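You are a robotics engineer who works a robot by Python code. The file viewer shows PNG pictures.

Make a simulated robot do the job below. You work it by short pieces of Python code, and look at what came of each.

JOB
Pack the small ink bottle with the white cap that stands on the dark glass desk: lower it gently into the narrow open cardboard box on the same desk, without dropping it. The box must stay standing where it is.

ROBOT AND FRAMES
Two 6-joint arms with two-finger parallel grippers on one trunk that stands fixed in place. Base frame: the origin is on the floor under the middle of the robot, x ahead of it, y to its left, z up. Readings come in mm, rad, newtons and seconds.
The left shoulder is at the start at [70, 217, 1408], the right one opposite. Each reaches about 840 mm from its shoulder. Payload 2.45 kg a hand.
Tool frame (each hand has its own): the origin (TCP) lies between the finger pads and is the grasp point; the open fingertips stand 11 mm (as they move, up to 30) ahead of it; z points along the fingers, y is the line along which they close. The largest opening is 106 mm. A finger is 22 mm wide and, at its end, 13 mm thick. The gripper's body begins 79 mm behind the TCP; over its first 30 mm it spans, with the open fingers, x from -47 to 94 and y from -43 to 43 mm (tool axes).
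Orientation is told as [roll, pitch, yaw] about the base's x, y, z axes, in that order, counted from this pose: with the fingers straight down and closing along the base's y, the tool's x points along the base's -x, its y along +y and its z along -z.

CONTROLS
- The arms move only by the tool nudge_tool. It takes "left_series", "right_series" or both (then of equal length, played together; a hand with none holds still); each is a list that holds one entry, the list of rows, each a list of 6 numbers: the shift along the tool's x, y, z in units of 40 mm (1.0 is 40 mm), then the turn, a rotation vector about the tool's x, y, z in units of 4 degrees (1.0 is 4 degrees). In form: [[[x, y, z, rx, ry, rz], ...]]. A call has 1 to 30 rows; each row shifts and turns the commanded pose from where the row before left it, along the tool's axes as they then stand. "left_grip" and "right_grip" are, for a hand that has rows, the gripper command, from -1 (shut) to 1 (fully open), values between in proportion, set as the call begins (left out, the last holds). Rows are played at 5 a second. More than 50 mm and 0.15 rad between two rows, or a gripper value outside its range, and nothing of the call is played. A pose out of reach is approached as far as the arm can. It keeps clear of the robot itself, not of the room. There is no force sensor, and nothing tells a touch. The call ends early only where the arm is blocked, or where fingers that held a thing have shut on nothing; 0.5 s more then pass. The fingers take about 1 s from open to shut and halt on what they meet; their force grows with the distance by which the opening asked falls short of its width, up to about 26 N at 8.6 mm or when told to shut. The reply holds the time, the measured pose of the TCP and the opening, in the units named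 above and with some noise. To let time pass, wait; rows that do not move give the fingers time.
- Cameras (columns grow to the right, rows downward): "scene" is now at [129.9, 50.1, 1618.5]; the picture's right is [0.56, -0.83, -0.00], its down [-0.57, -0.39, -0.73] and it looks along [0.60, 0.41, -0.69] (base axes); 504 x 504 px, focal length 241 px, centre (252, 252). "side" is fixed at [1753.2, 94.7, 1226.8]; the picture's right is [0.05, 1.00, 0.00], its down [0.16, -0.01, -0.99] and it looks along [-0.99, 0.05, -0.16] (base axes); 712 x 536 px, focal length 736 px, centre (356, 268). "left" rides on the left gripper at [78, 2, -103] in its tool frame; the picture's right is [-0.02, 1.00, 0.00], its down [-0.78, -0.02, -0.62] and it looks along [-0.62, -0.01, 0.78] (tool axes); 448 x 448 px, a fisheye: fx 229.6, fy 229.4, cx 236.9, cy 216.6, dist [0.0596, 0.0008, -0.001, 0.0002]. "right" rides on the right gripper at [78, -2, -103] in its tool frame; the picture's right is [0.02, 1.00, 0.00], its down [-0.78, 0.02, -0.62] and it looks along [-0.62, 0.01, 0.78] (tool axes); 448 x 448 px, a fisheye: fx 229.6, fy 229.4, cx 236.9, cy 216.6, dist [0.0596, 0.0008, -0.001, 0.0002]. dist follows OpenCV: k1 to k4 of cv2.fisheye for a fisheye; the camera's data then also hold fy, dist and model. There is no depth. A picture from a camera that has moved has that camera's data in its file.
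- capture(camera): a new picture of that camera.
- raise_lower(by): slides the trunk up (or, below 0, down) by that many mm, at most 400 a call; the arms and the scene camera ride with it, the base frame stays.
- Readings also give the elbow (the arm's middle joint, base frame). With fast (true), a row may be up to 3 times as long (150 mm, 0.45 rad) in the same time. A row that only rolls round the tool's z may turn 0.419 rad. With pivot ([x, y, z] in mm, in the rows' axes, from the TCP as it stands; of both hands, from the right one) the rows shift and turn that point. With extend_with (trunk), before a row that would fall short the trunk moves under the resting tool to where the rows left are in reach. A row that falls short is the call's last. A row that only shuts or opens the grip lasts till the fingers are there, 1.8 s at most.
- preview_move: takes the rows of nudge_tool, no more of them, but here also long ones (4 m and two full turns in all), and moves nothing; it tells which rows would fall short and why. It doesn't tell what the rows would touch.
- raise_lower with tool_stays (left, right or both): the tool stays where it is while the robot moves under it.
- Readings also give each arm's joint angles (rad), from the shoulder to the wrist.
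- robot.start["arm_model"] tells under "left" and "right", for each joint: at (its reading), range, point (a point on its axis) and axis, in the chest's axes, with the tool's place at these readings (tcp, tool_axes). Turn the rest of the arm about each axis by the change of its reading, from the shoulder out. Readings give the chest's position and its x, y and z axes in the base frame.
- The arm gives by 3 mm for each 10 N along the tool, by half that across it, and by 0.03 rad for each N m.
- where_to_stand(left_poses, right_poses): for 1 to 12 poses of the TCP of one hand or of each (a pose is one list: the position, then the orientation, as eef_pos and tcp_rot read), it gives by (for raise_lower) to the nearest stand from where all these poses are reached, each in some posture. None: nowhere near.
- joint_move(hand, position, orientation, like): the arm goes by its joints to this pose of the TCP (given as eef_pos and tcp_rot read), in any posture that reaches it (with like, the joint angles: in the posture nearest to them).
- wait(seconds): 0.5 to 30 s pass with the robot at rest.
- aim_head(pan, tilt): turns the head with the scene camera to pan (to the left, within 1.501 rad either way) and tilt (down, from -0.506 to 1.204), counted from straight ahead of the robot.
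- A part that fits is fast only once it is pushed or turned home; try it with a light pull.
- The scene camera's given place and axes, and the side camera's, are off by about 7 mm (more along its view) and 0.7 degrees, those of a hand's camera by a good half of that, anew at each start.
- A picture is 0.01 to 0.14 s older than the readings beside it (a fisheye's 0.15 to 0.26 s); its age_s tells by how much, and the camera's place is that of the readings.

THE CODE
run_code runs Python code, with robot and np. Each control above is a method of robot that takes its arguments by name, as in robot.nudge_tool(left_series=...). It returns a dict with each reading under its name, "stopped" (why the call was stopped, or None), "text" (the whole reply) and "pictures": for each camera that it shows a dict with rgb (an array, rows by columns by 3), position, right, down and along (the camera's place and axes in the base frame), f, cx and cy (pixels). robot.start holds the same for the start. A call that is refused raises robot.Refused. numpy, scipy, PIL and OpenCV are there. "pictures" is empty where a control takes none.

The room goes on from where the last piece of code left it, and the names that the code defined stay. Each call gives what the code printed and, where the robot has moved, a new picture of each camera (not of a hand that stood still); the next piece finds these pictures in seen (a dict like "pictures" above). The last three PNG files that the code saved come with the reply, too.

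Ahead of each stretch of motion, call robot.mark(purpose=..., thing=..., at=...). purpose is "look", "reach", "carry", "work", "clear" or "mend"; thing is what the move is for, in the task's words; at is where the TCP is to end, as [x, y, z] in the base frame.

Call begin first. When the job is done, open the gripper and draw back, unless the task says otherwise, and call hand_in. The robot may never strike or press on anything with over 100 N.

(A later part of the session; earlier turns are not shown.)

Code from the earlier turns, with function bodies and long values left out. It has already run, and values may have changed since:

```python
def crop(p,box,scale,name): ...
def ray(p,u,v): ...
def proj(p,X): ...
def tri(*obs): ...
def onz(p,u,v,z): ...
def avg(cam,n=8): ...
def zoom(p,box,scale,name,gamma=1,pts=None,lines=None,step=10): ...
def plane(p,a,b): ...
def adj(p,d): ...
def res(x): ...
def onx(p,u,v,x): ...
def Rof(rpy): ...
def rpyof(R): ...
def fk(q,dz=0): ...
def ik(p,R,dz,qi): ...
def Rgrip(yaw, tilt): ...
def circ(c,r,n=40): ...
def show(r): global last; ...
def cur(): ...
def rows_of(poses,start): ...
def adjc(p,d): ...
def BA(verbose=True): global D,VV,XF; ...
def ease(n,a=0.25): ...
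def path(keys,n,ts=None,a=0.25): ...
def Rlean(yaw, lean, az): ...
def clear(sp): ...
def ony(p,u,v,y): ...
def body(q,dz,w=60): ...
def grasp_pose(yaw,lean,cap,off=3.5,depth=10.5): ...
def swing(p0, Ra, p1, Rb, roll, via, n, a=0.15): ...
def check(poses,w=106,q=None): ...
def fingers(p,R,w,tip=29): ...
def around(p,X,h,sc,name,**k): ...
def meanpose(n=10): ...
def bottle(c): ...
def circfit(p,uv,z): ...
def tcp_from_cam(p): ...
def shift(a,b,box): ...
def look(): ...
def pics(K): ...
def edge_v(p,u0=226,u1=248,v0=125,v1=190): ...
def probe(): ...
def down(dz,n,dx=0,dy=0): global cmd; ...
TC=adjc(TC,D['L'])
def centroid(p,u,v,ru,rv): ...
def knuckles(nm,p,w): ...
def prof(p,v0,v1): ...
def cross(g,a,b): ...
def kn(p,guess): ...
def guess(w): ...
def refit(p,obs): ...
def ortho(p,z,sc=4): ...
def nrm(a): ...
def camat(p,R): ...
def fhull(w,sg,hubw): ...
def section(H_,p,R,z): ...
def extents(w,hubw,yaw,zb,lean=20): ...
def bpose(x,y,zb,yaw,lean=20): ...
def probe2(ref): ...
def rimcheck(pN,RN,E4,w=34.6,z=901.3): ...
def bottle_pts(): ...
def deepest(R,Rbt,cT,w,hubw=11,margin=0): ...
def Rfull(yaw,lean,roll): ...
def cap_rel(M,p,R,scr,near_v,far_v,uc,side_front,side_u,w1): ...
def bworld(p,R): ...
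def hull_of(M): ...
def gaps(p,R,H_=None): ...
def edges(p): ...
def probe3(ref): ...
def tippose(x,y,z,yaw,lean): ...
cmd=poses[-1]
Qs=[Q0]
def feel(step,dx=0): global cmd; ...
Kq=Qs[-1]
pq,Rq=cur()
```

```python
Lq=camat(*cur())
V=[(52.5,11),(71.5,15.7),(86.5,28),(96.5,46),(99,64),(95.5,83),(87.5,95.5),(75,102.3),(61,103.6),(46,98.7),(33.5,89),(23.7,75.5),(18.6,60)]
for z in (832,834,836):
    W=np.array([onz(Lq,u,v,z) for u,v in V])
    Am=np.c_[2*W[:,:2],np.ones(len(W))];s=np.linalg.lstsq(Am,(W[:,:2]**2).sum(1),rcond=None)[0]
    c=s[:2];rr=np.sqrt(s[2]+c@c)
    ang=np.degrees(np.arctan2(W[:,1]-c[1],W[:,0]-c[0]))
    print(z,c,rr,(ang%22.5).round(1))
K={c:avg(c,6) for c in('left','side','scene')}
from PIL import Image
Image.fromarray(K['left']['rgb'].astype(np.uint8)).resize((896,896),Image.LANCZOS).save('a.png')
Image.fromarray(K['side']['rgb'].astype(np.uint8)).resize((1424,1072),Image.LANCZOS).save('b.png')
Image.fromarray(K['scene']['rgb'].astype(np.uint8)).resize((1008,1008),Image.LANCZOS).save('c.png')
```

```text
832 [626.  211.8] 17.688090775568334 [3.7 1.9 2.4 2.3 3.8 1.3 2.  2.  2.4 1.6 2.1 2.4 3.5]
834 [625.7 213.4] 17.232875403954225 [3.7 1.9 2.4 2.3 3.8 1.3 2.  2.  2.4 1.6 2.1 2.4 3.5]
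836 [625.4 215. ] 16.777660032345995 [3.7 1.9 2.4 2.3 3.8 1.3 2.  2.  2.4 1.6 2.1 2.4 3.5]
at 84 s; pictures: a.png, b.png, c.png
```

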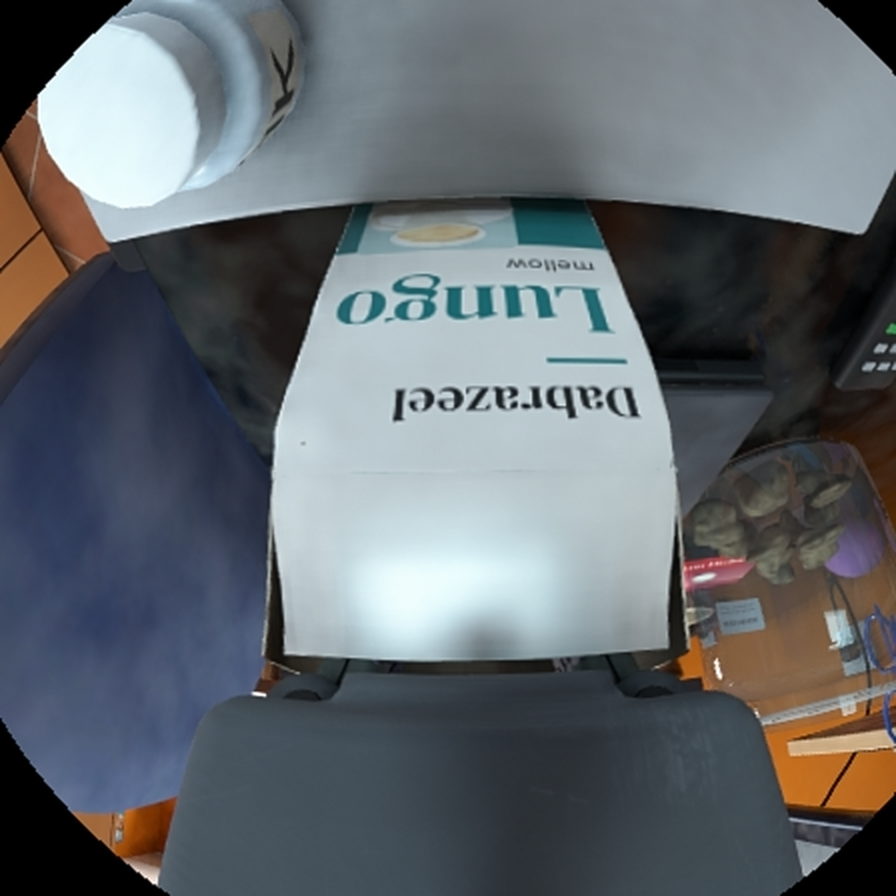

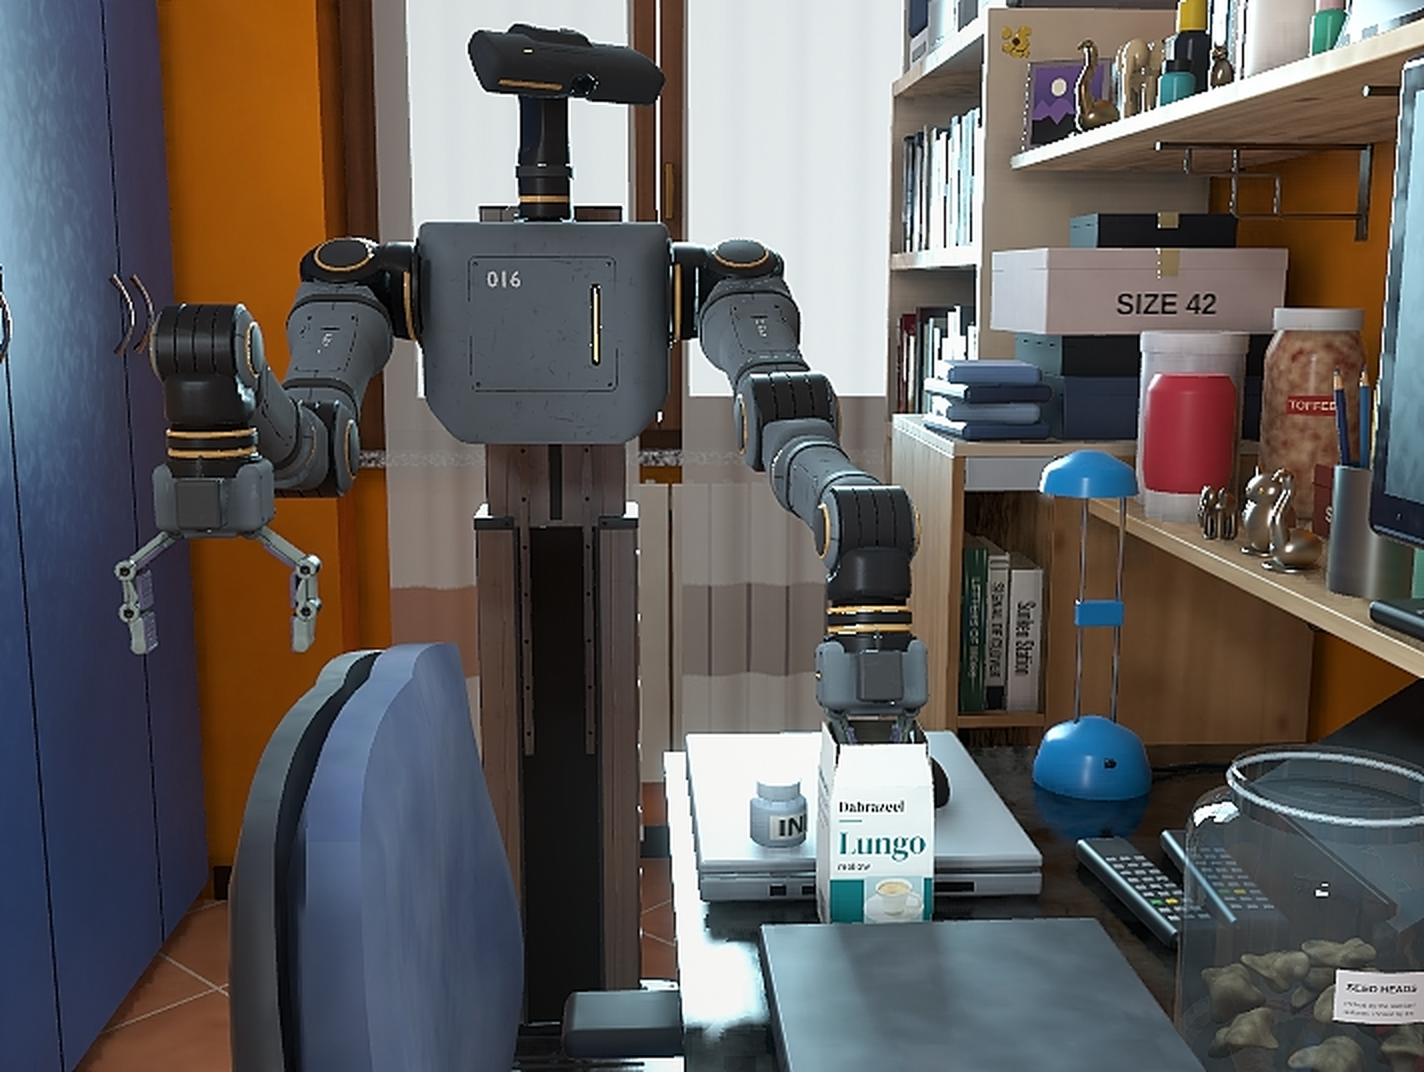

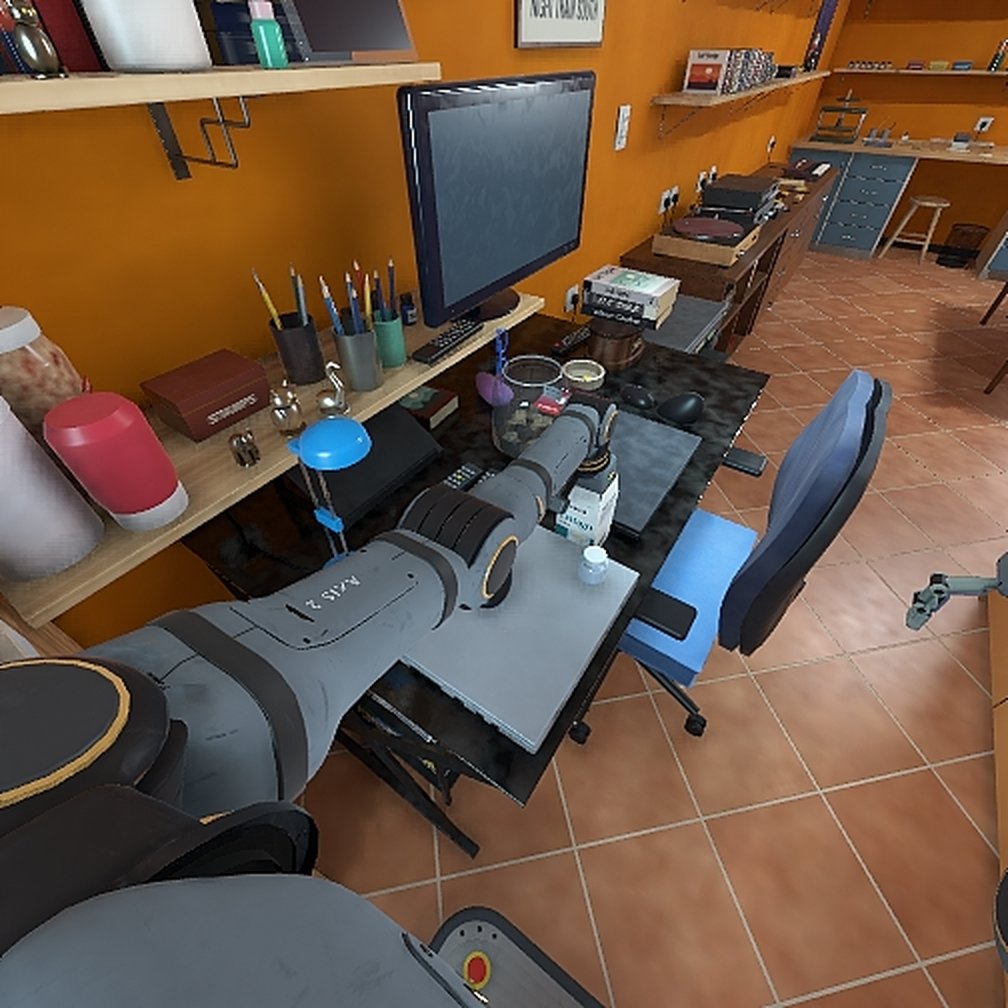

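```python
B0={c:avg(c,10) for c in('side',)}
robot.mark(purpose='clear',thing='narrow open cardboard box',at=[706,272.3,948])
poses=path([[722.1,272.3,834.1,0,-15],[720.6,272.3,863,0,-15],[706,272.3,948,0,-15]],10,a=0.3)
rows=rows_of(poses,cmd);print(robot.preview_move(left_series=[rows])['text'])
r=robot.nudge_tool(left_series=[rows]);show(r);cmd=poses[-1]
B1={c:avg(c,10) for c in('side','left')}
print(shift(B0['side'],B1['side'],(417,398,464,458)),(B1['side']['rgb'].astype(float)-B0['side']['rgb'])[398:458,420:462].std())
Image.fromarray(B1['left']['rgb'].astype(np.uint8)).resize((1344,1344),Image.LANCZOS).save('a.png')
```

```text
every row is in reach
stopped None | t 87.3 | pos [705.9, 271.7, 948.1] rot [0.006, -0.263, 0.0] w 0.0 q [0.979, 0.105, 0.0, 0.942, 0.073, -1.658, -0.061] elbow [332.4, 249.9, 1074.4] chest [5.4, -0.7, 1216.4]
(-0.0, -0.0, 1.0) 0.49744790789472526
at 87 s; pictures: scene, left, side, a.png
```

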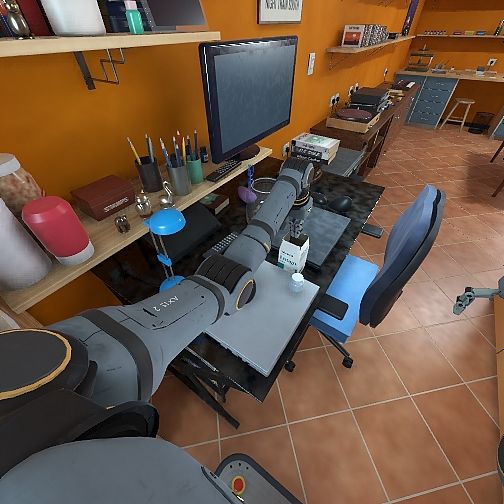

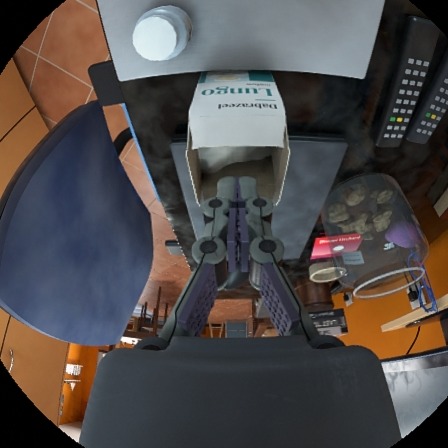

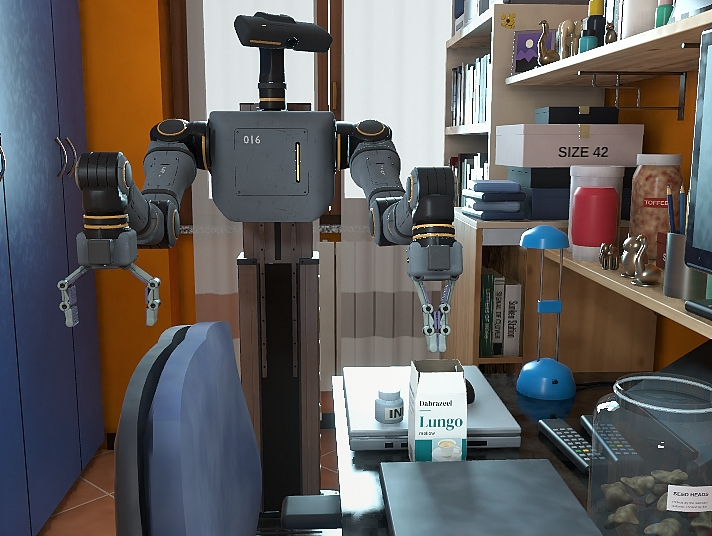

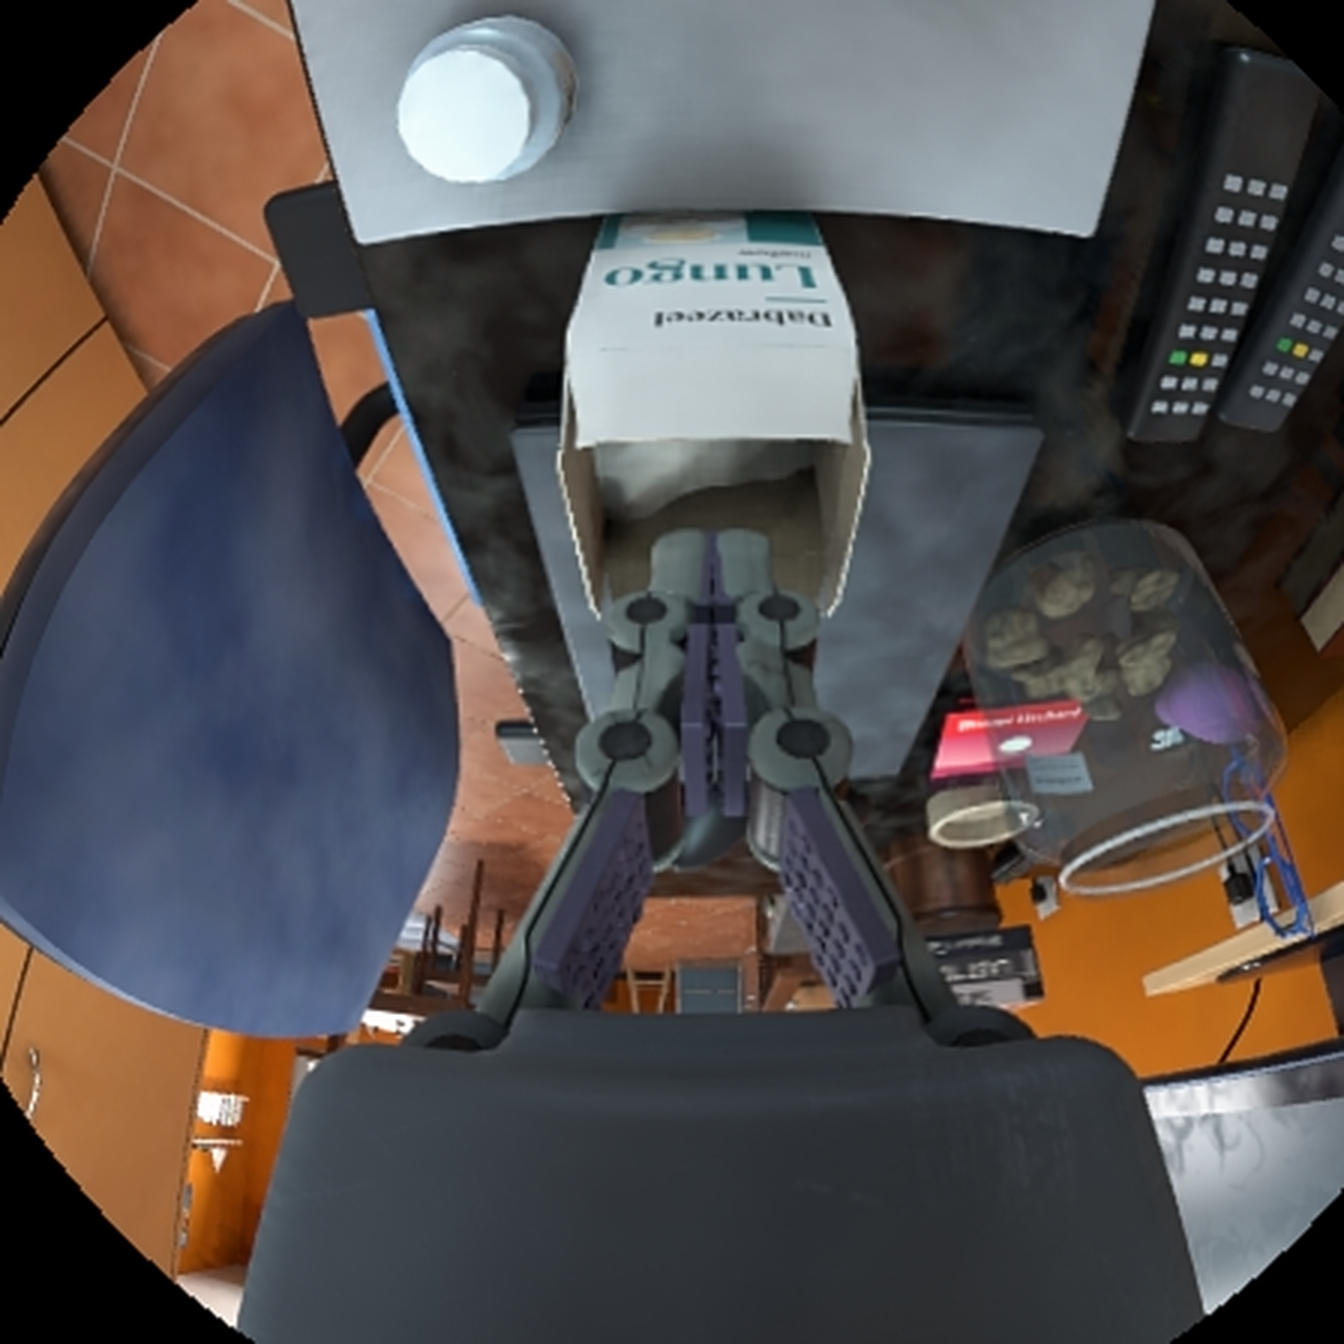

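```python
L1=camat(*cur())
zoom(B1['left'],(125,0,200,70),14,'a.png',1.6)
zoom(B1['side'],(400,235,470,360),9,'b.png',0.8)
```

```text
at 87 s; pictures: a.png, b.png
```

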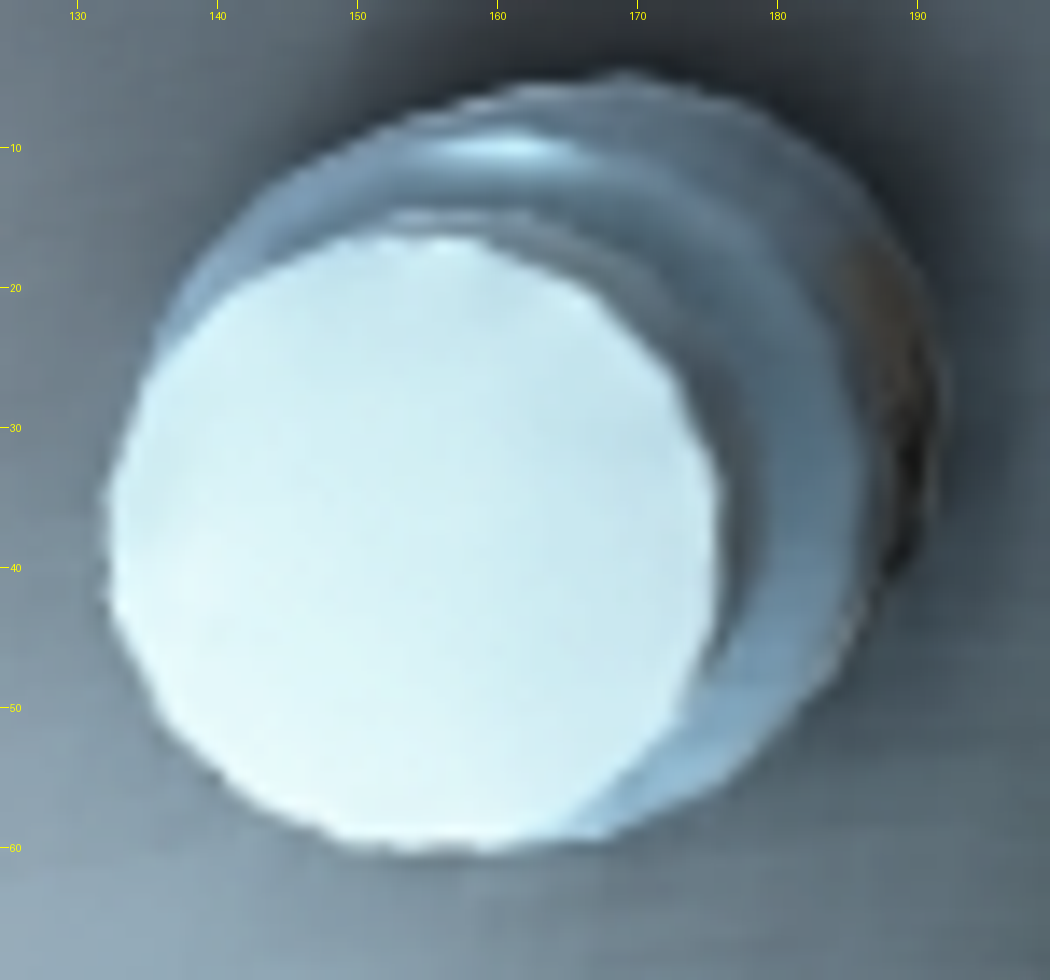

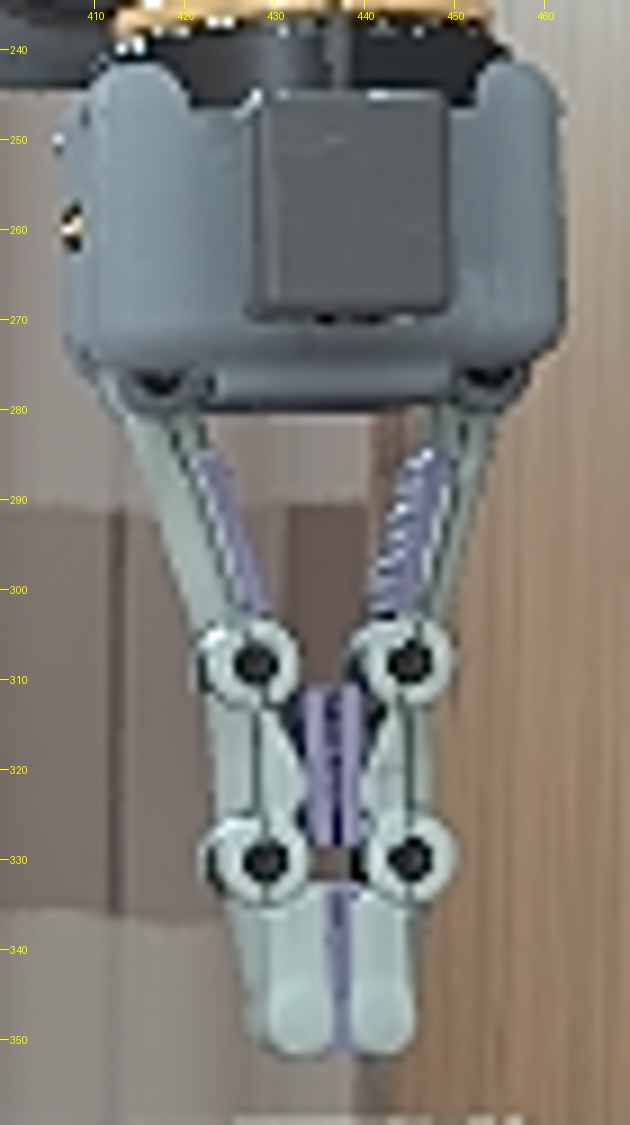

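```python
V1=[(132.3,35),(132.3,43),(136.3,51),(142,56.5),(150,60.2),(159,60.2),(166.5,56.7),(172.8,50.7),(175.7,42.5),(175.7,34),(172.3,26),(166,19.8),(158,16.5),(149.5,16.5),(141,20),(135,26.7)]
for z in (830,832,834,836):
    c,rr,sd=circfit(L1,V1,z);W=np.array([onz(L1,u,v,z) for u,v in V1]);ang=np.degrees(np.arctan2(W[:,1]-c[1],W[:,0]-c[0]))
    print(z,c,rr,sd,np.mean(((ang+8)%22.5)-8))
keys=[[706,272.3,948,0,-15],[680,245,950,1,-9],[660,216,930,2.3,-3],[655,213.3,880,2.3,-1]]
poses=path(keys,12,a=0.3);rows=rows_of(poses,cmd);print(robot.preview_move(left_series=[rows])['text']);check(poses,28)
for p,R in poses: print(p.round(1),(p+R@[0,0,30]).round(1))
```

```text
830 [630.3 210.8 830. ] 17.984997236502963 0.161964868694337 2.198620701947066
832 [629.9 211.5 832. ] 17.800263897926424 0.160301242588054 2.198620701947224
834 [629.6 212.1 834. ] 17.615530559366878 0.1586376164817806 2.1986207019472004
836 [629.3 212.7 836. ] 17.430797220799825 0.15697399037548476 2.1986207019474184
every row is in reach
ikerr 0.0 q [0.93, -0.01, 0.0, 0.85, -0.01, -1.76, 0.05] {'head': 168, 'rods': 217, 'base': 310, 'shelf': 293, 'figs': 316, 'dark': 355, 'jar': 190, 'box': 9, 'cab': 170}
[704.4 270.8 948.3] [712.  270.8 919.3]
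[699.8 266.4 949. ] [706.9 266.5 919.9]
[692.5 259.1 949.7] [698.7 259.1 920.4]
[683.1 248.8 950. ] [688.3 248.9 920.4]
[674.4 237.2 948.4] [678.2 237.3 918.6]
[665.9 224.1 941. ] [668.5 224.2 911.1]
[660.3 216.2 931. ] [661.9 216.3 901.1]
[657.8 214.7 919.2] [658.9 214.8 889.2]
[656.  213.8 903.9] [656.7 213.8 873.9]
[655.2 213.4 891.1] [655.8 213.4 861.1]
[655.  213.3 882.8] [655.5 213.3 852.9]
[655.  213.3 880. ] [655.5 213.3 850. ]
at 87 s; pictures: scene, side
```

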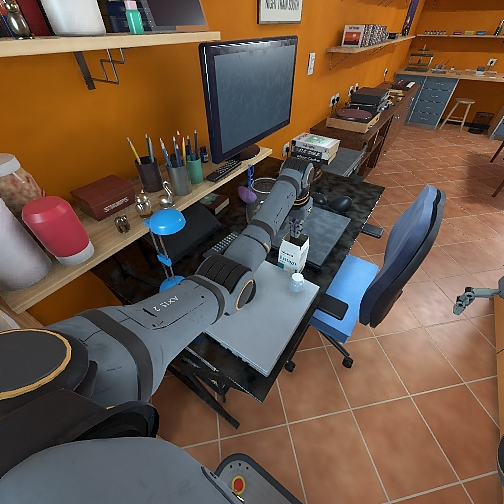

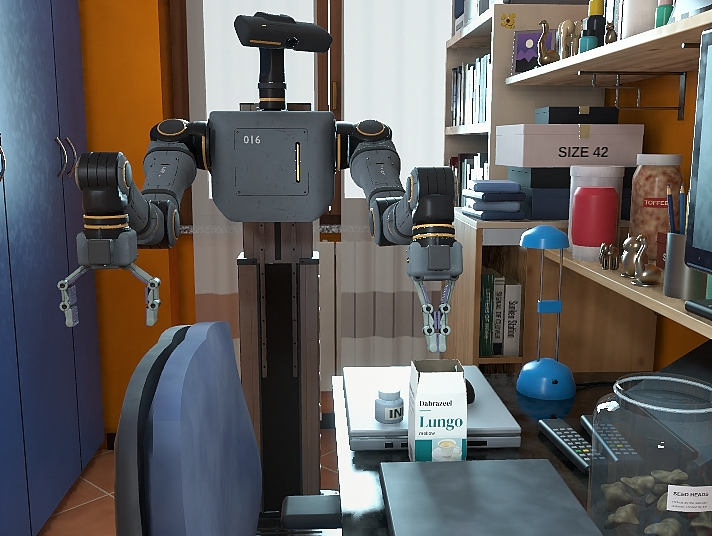

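```python
keys=[[706,272.3,948,0,-15],[678,245,951,1,-9],[657,216,932,2.3,-3],[655,213.5,871,2.3,0]]
poses=path(keys,12,a=0.3);rows=rows_of(poses,cmd);print(robot.preview_move(left_series=[rows])['text']);check(poses,28)
robot.mark(purpose='reach',thing='small ink bottle with the white cap',at=[651,213.5,855])
r=robot.nudge_tool(left_series=[rows+[[0]*6]],left_grip=27.5/53-1);show(r);cmd=poses[-1]
B2={c:avg(c,10) for c in('side','left')}
print(shift(B0['side'],B2['side'],(417,398,464,458)),(B2['side']['rgb'].astype(float)-B0['side']['rgb'])[398:458,420:462].std())
zoom(B2['left'],(165,110,310,260),7,'a.png',1.0,lines=None)
zoom(B2['side'],(355,330,425,430),11,'b.png',1.0)
knuckles('k',B2['left'],27.5)
```

```text
every row is in reach
ikerr 0.0 q [0.95, -0.01, 0.0, 0.79, -0.0, -1.74, 0.05] {'head': 168, 'rods': 217, 'base': 310, 'shelf': 293, 'figs': 316, 'dark': 355, 'jar': 190, 'box': 10, 'cab': 170}
stopped None | t 90.0 | pos [655.0, 211.7, 869.8] rot [0.007, 0.002, 0.042] w 27.0 q [0.944, -0.009, 0.0, 0.789, -0.012, -1.733, 0.047] elbow [329.8, 214.6, 1066.5] chest [5.3, -0.9, 1216.4]
(-0.0, -0.0, 1.0) 0.560479252288127
k 27.5 [(-12.38, 12.74, 52.62), (-13.26, 13.45, 54.21)]
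at 90 s; pictures: scene, left, side, a.png, b.png
```

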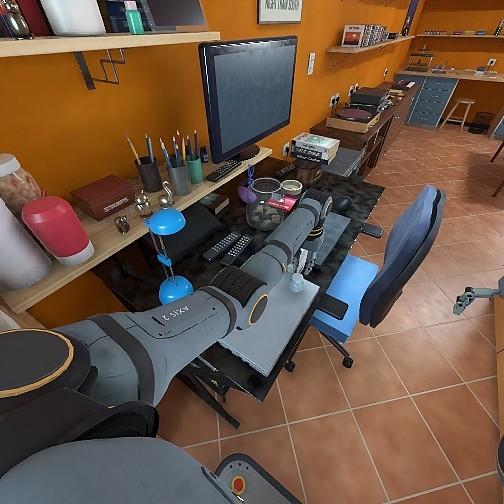

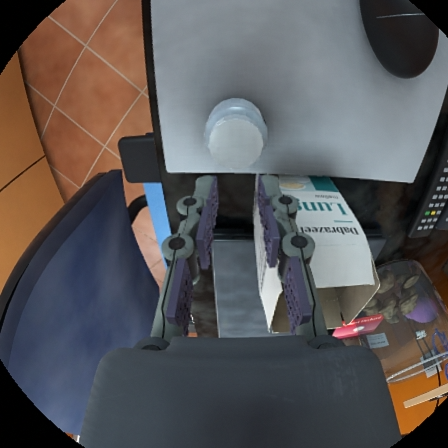

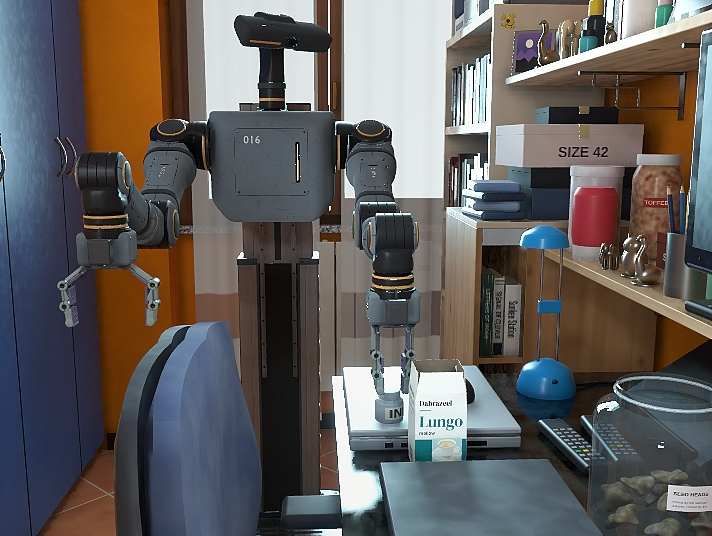

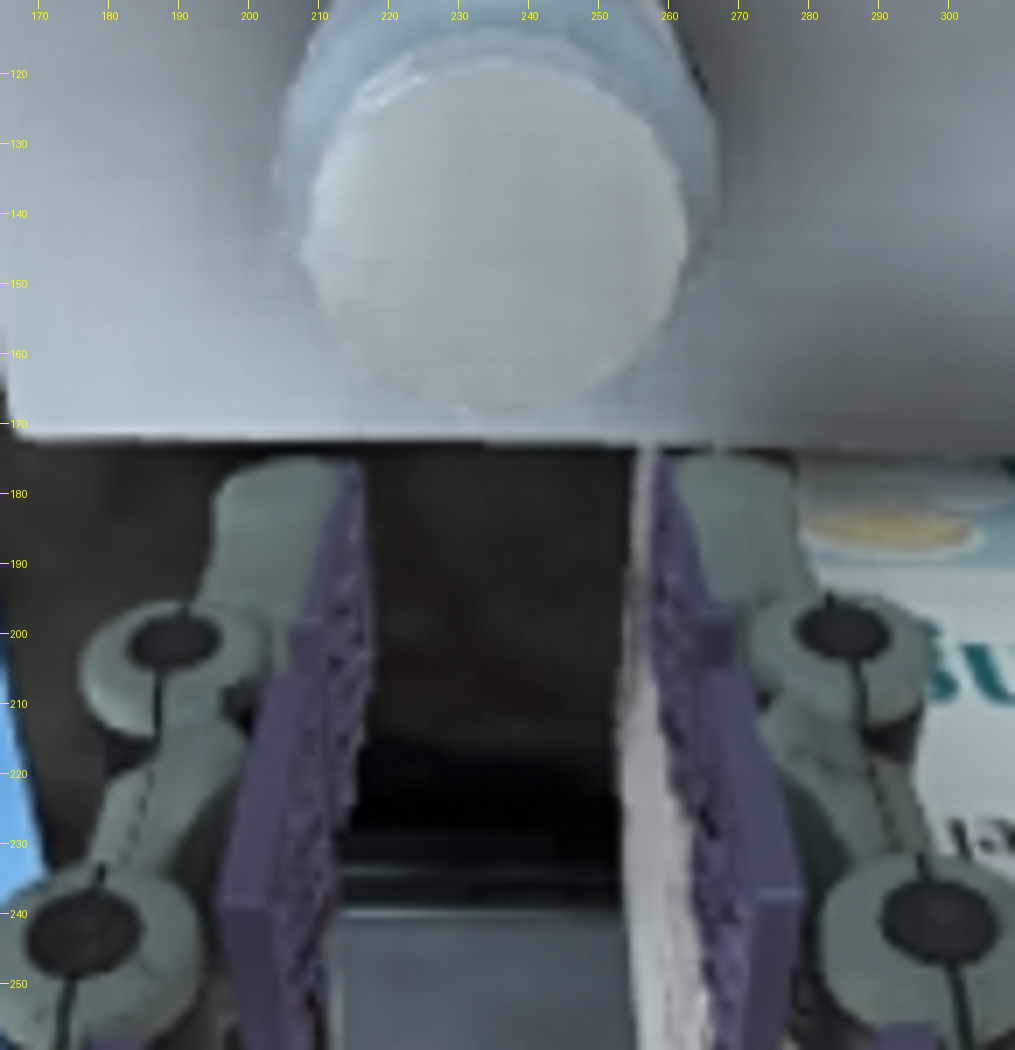

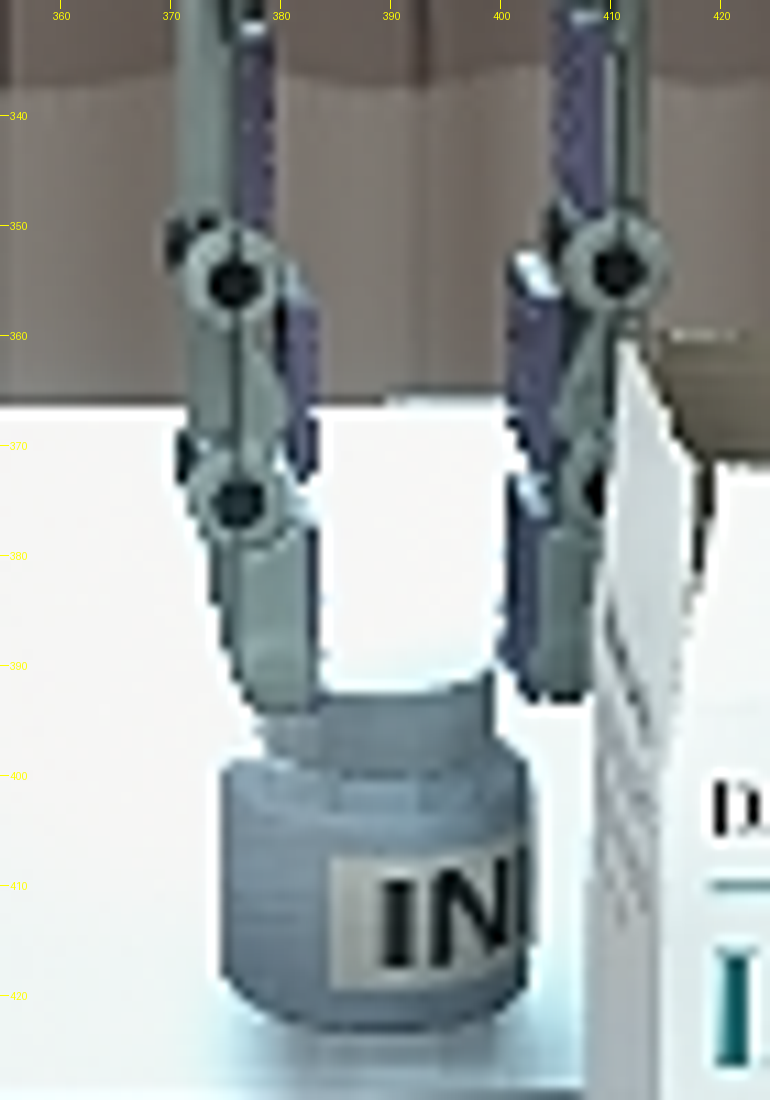

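```python
p,R=cur()
cc=cap_rel(B2,p,R,[(375.8,375.2),(409.7,374.3)],118.5,168.7,235.5,392.3,388.7,52.62)
# pad corners in tool frame
for uv in((215.5,176),(258,175.5),(210.5,199),(264.5,198.3)):
    print(uv,ony(TC,*uv,-13.45 if uv[0]<237 else 13.45))
zoom(B2['left'],(195,95,280,205),10,'a.png',1.0)
```

```text
side off [ 0.3 -1.5] res [-0.1  0.1 -0.1  0.   0.1] cap [624.8 210.5 832. ] in tool [30.2 -0.2 37.8] corner rel cap [19.1  0.9  7.8]
(215.5, 176) [ 12.9 -13.4  28.2]
(258, 175.5) [14.7 13.4 24.4]
(210.5, 199) [ 17.2 -13.4  -4.2]
(264.5, 198.3) [ 21.6  13.4 -11.2]
at 90 s; pictures: a.png
```

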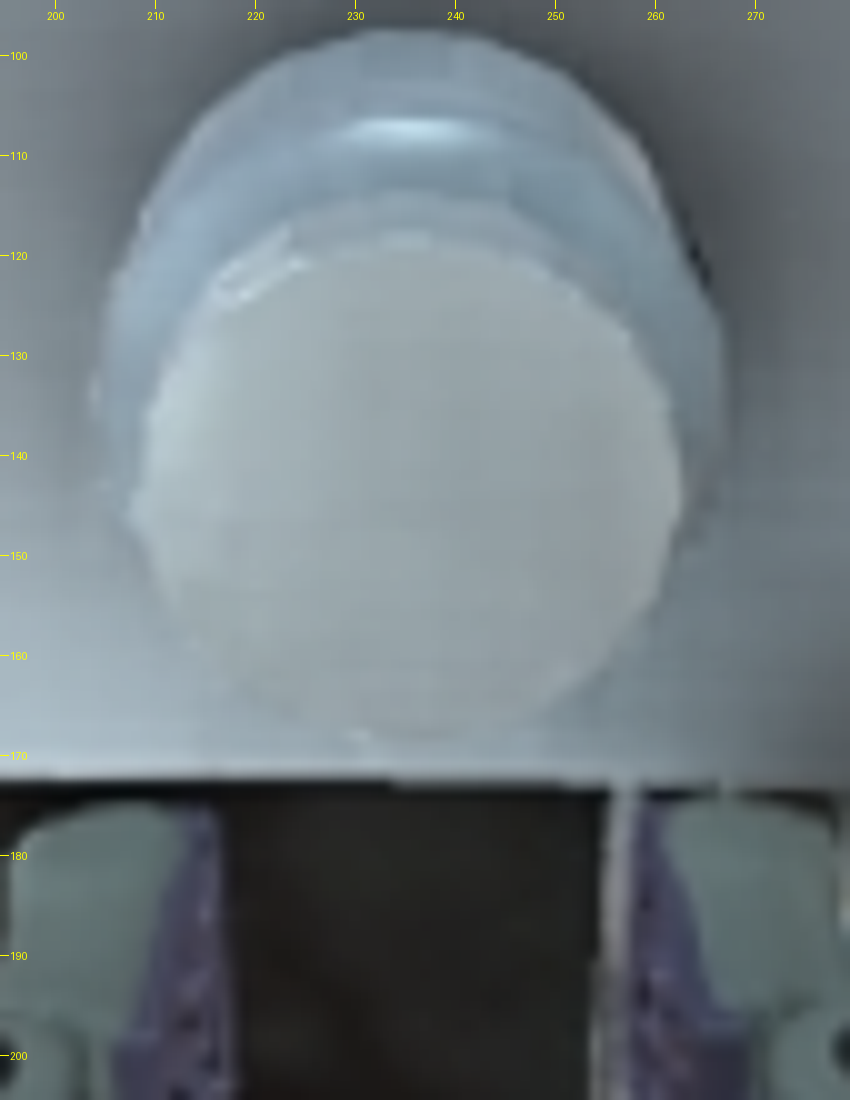

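```python
p0,R0=cmd
off=[(0.3,0,4),(1.2,0,10),(3,-.1,14.8),(5.5,-.2,16.3),(7.5,-.2,16.3),(7.5,-.2,16.3)]
poses=[(p0+R0@np.array(o),R0) for o in off];rows=rows_of(poses,cmd)
robot.mark(purpose='reach',thing='small ink bottle with the white cap',at=[float(v) for v in poses[-1][0]])
r=robot.nudge_tool(left_series=[rows]);show(r);cmd=poses[-1];print(cmd[0])
B3={c:avg(c,10) for c in('side','left')}
print('bottle',shift(B2['side'],B3['side'],(378,404,402,424)))
zoom(B3['left'],(190,105,285,205),10,'a.png',1.0)
zoom(B3['side'],(355,345,425,430),12,'b.png',1.0)
knuckles('k',B3['left'],27.)
```

```text
stopped None | t 91.5 | pos [647.7, 213.8, 852.9] rot [0.007, 0.0, 0.042] w 27.0 q [0.895, -0.009, 0.0, 0.826, -0.012, -1.719, 0.047] elbow [320.9, 216.4, 1056.1] chest [5.3, -0.9, 1216.4]
[647.5 213.  854.7]
bottle (0.32, -0.47, 0.944)
k 27.0 [(-12.61, 12.93, 52.53), (-13.53, 13.71, 54.24)]
at 91 s; pictures: scene, left, side, a.png, b.png
```

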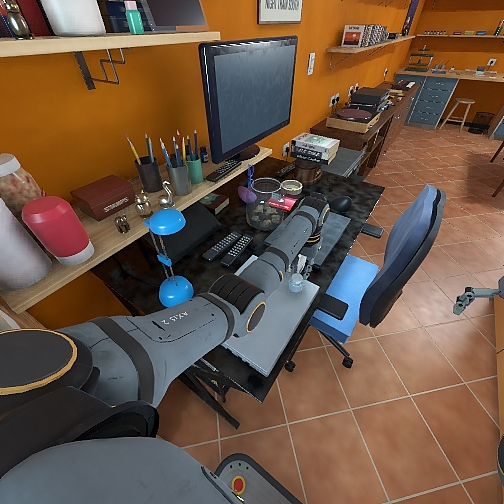

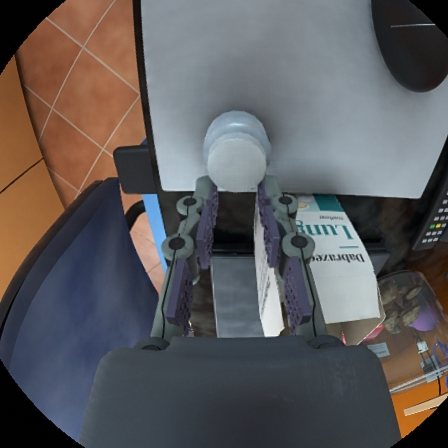

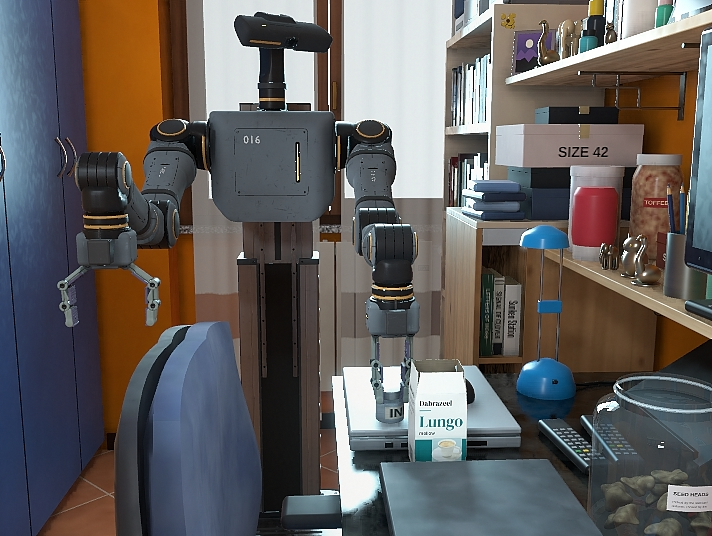

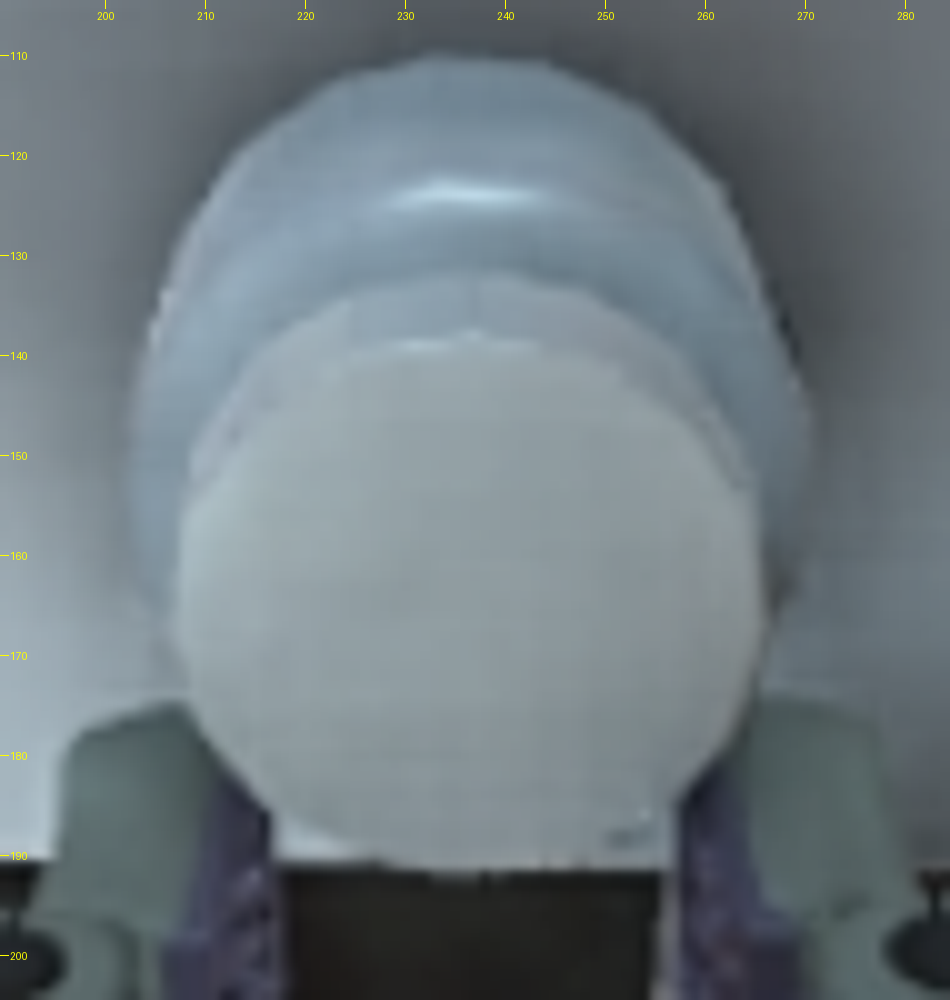

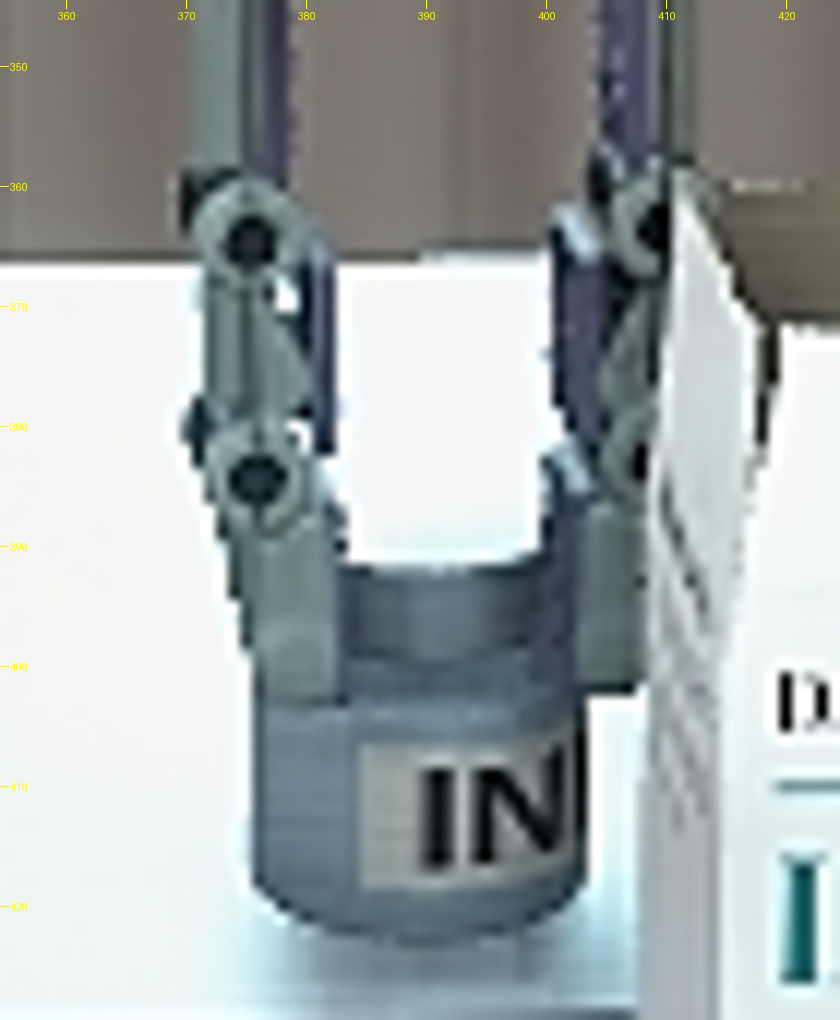

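```python
p,R=cur()
cc=cap_rel(B3,p,R,[(376,384.2),(409.3,383)],138.3,191.7,236.5,391.7,389.3,52.55)
robot.mark(purpose='reach',thing='small ink bottle with the white cap',at=[float(v) for v in cmd[0]])
r=robot.nudge_tool(left_series=[[[0]*6,[0]*6]],left_grip=23.7/53-1);show(r)
B4={c:avg(c,10) for c in('side','left')}
print('bottle',shift(B3['side'],B4['side'],(378,404,402,424)),shift(B3['left'],B4['left'],(205,106,268,170)))
zoom(B4['left'],(190,105,285,205),10,'a.png',1.0)
zoom(B4['side'],(355,345,425,430),12,'b.png',1.0)
knuckles('k',B4['left'],26.)
```

```text
side off [-0.9 -1.6] res [ 0.3 -0.3  0.6 -0.  -0.8] cap [624.5 212.6 832.8] in tool [23.3  0.6 20.1] corner rel cap [12.3  0.5 -9.9]
stopped None | t 92.0 | pos [647.2, 213.7, 852.8] rot [0.006, 0.003, 0.043] w 26.4 q [0.894, -0.009, 0.0, 0.827, -0.012, -1.719, 0.047] elbow [320.9, 216.4, 1056.1] chest [5.2, -0.9, 1216.4]
bottle (0.36, -0.11, 0.988) (0.34, -0.26, 0.996)
k 26.0 [(-12.77, 13.06, 51.84), (-13.63, 13.85, 53.48)]
at 92 s; pictures: scene, side, a.png, b.png
```

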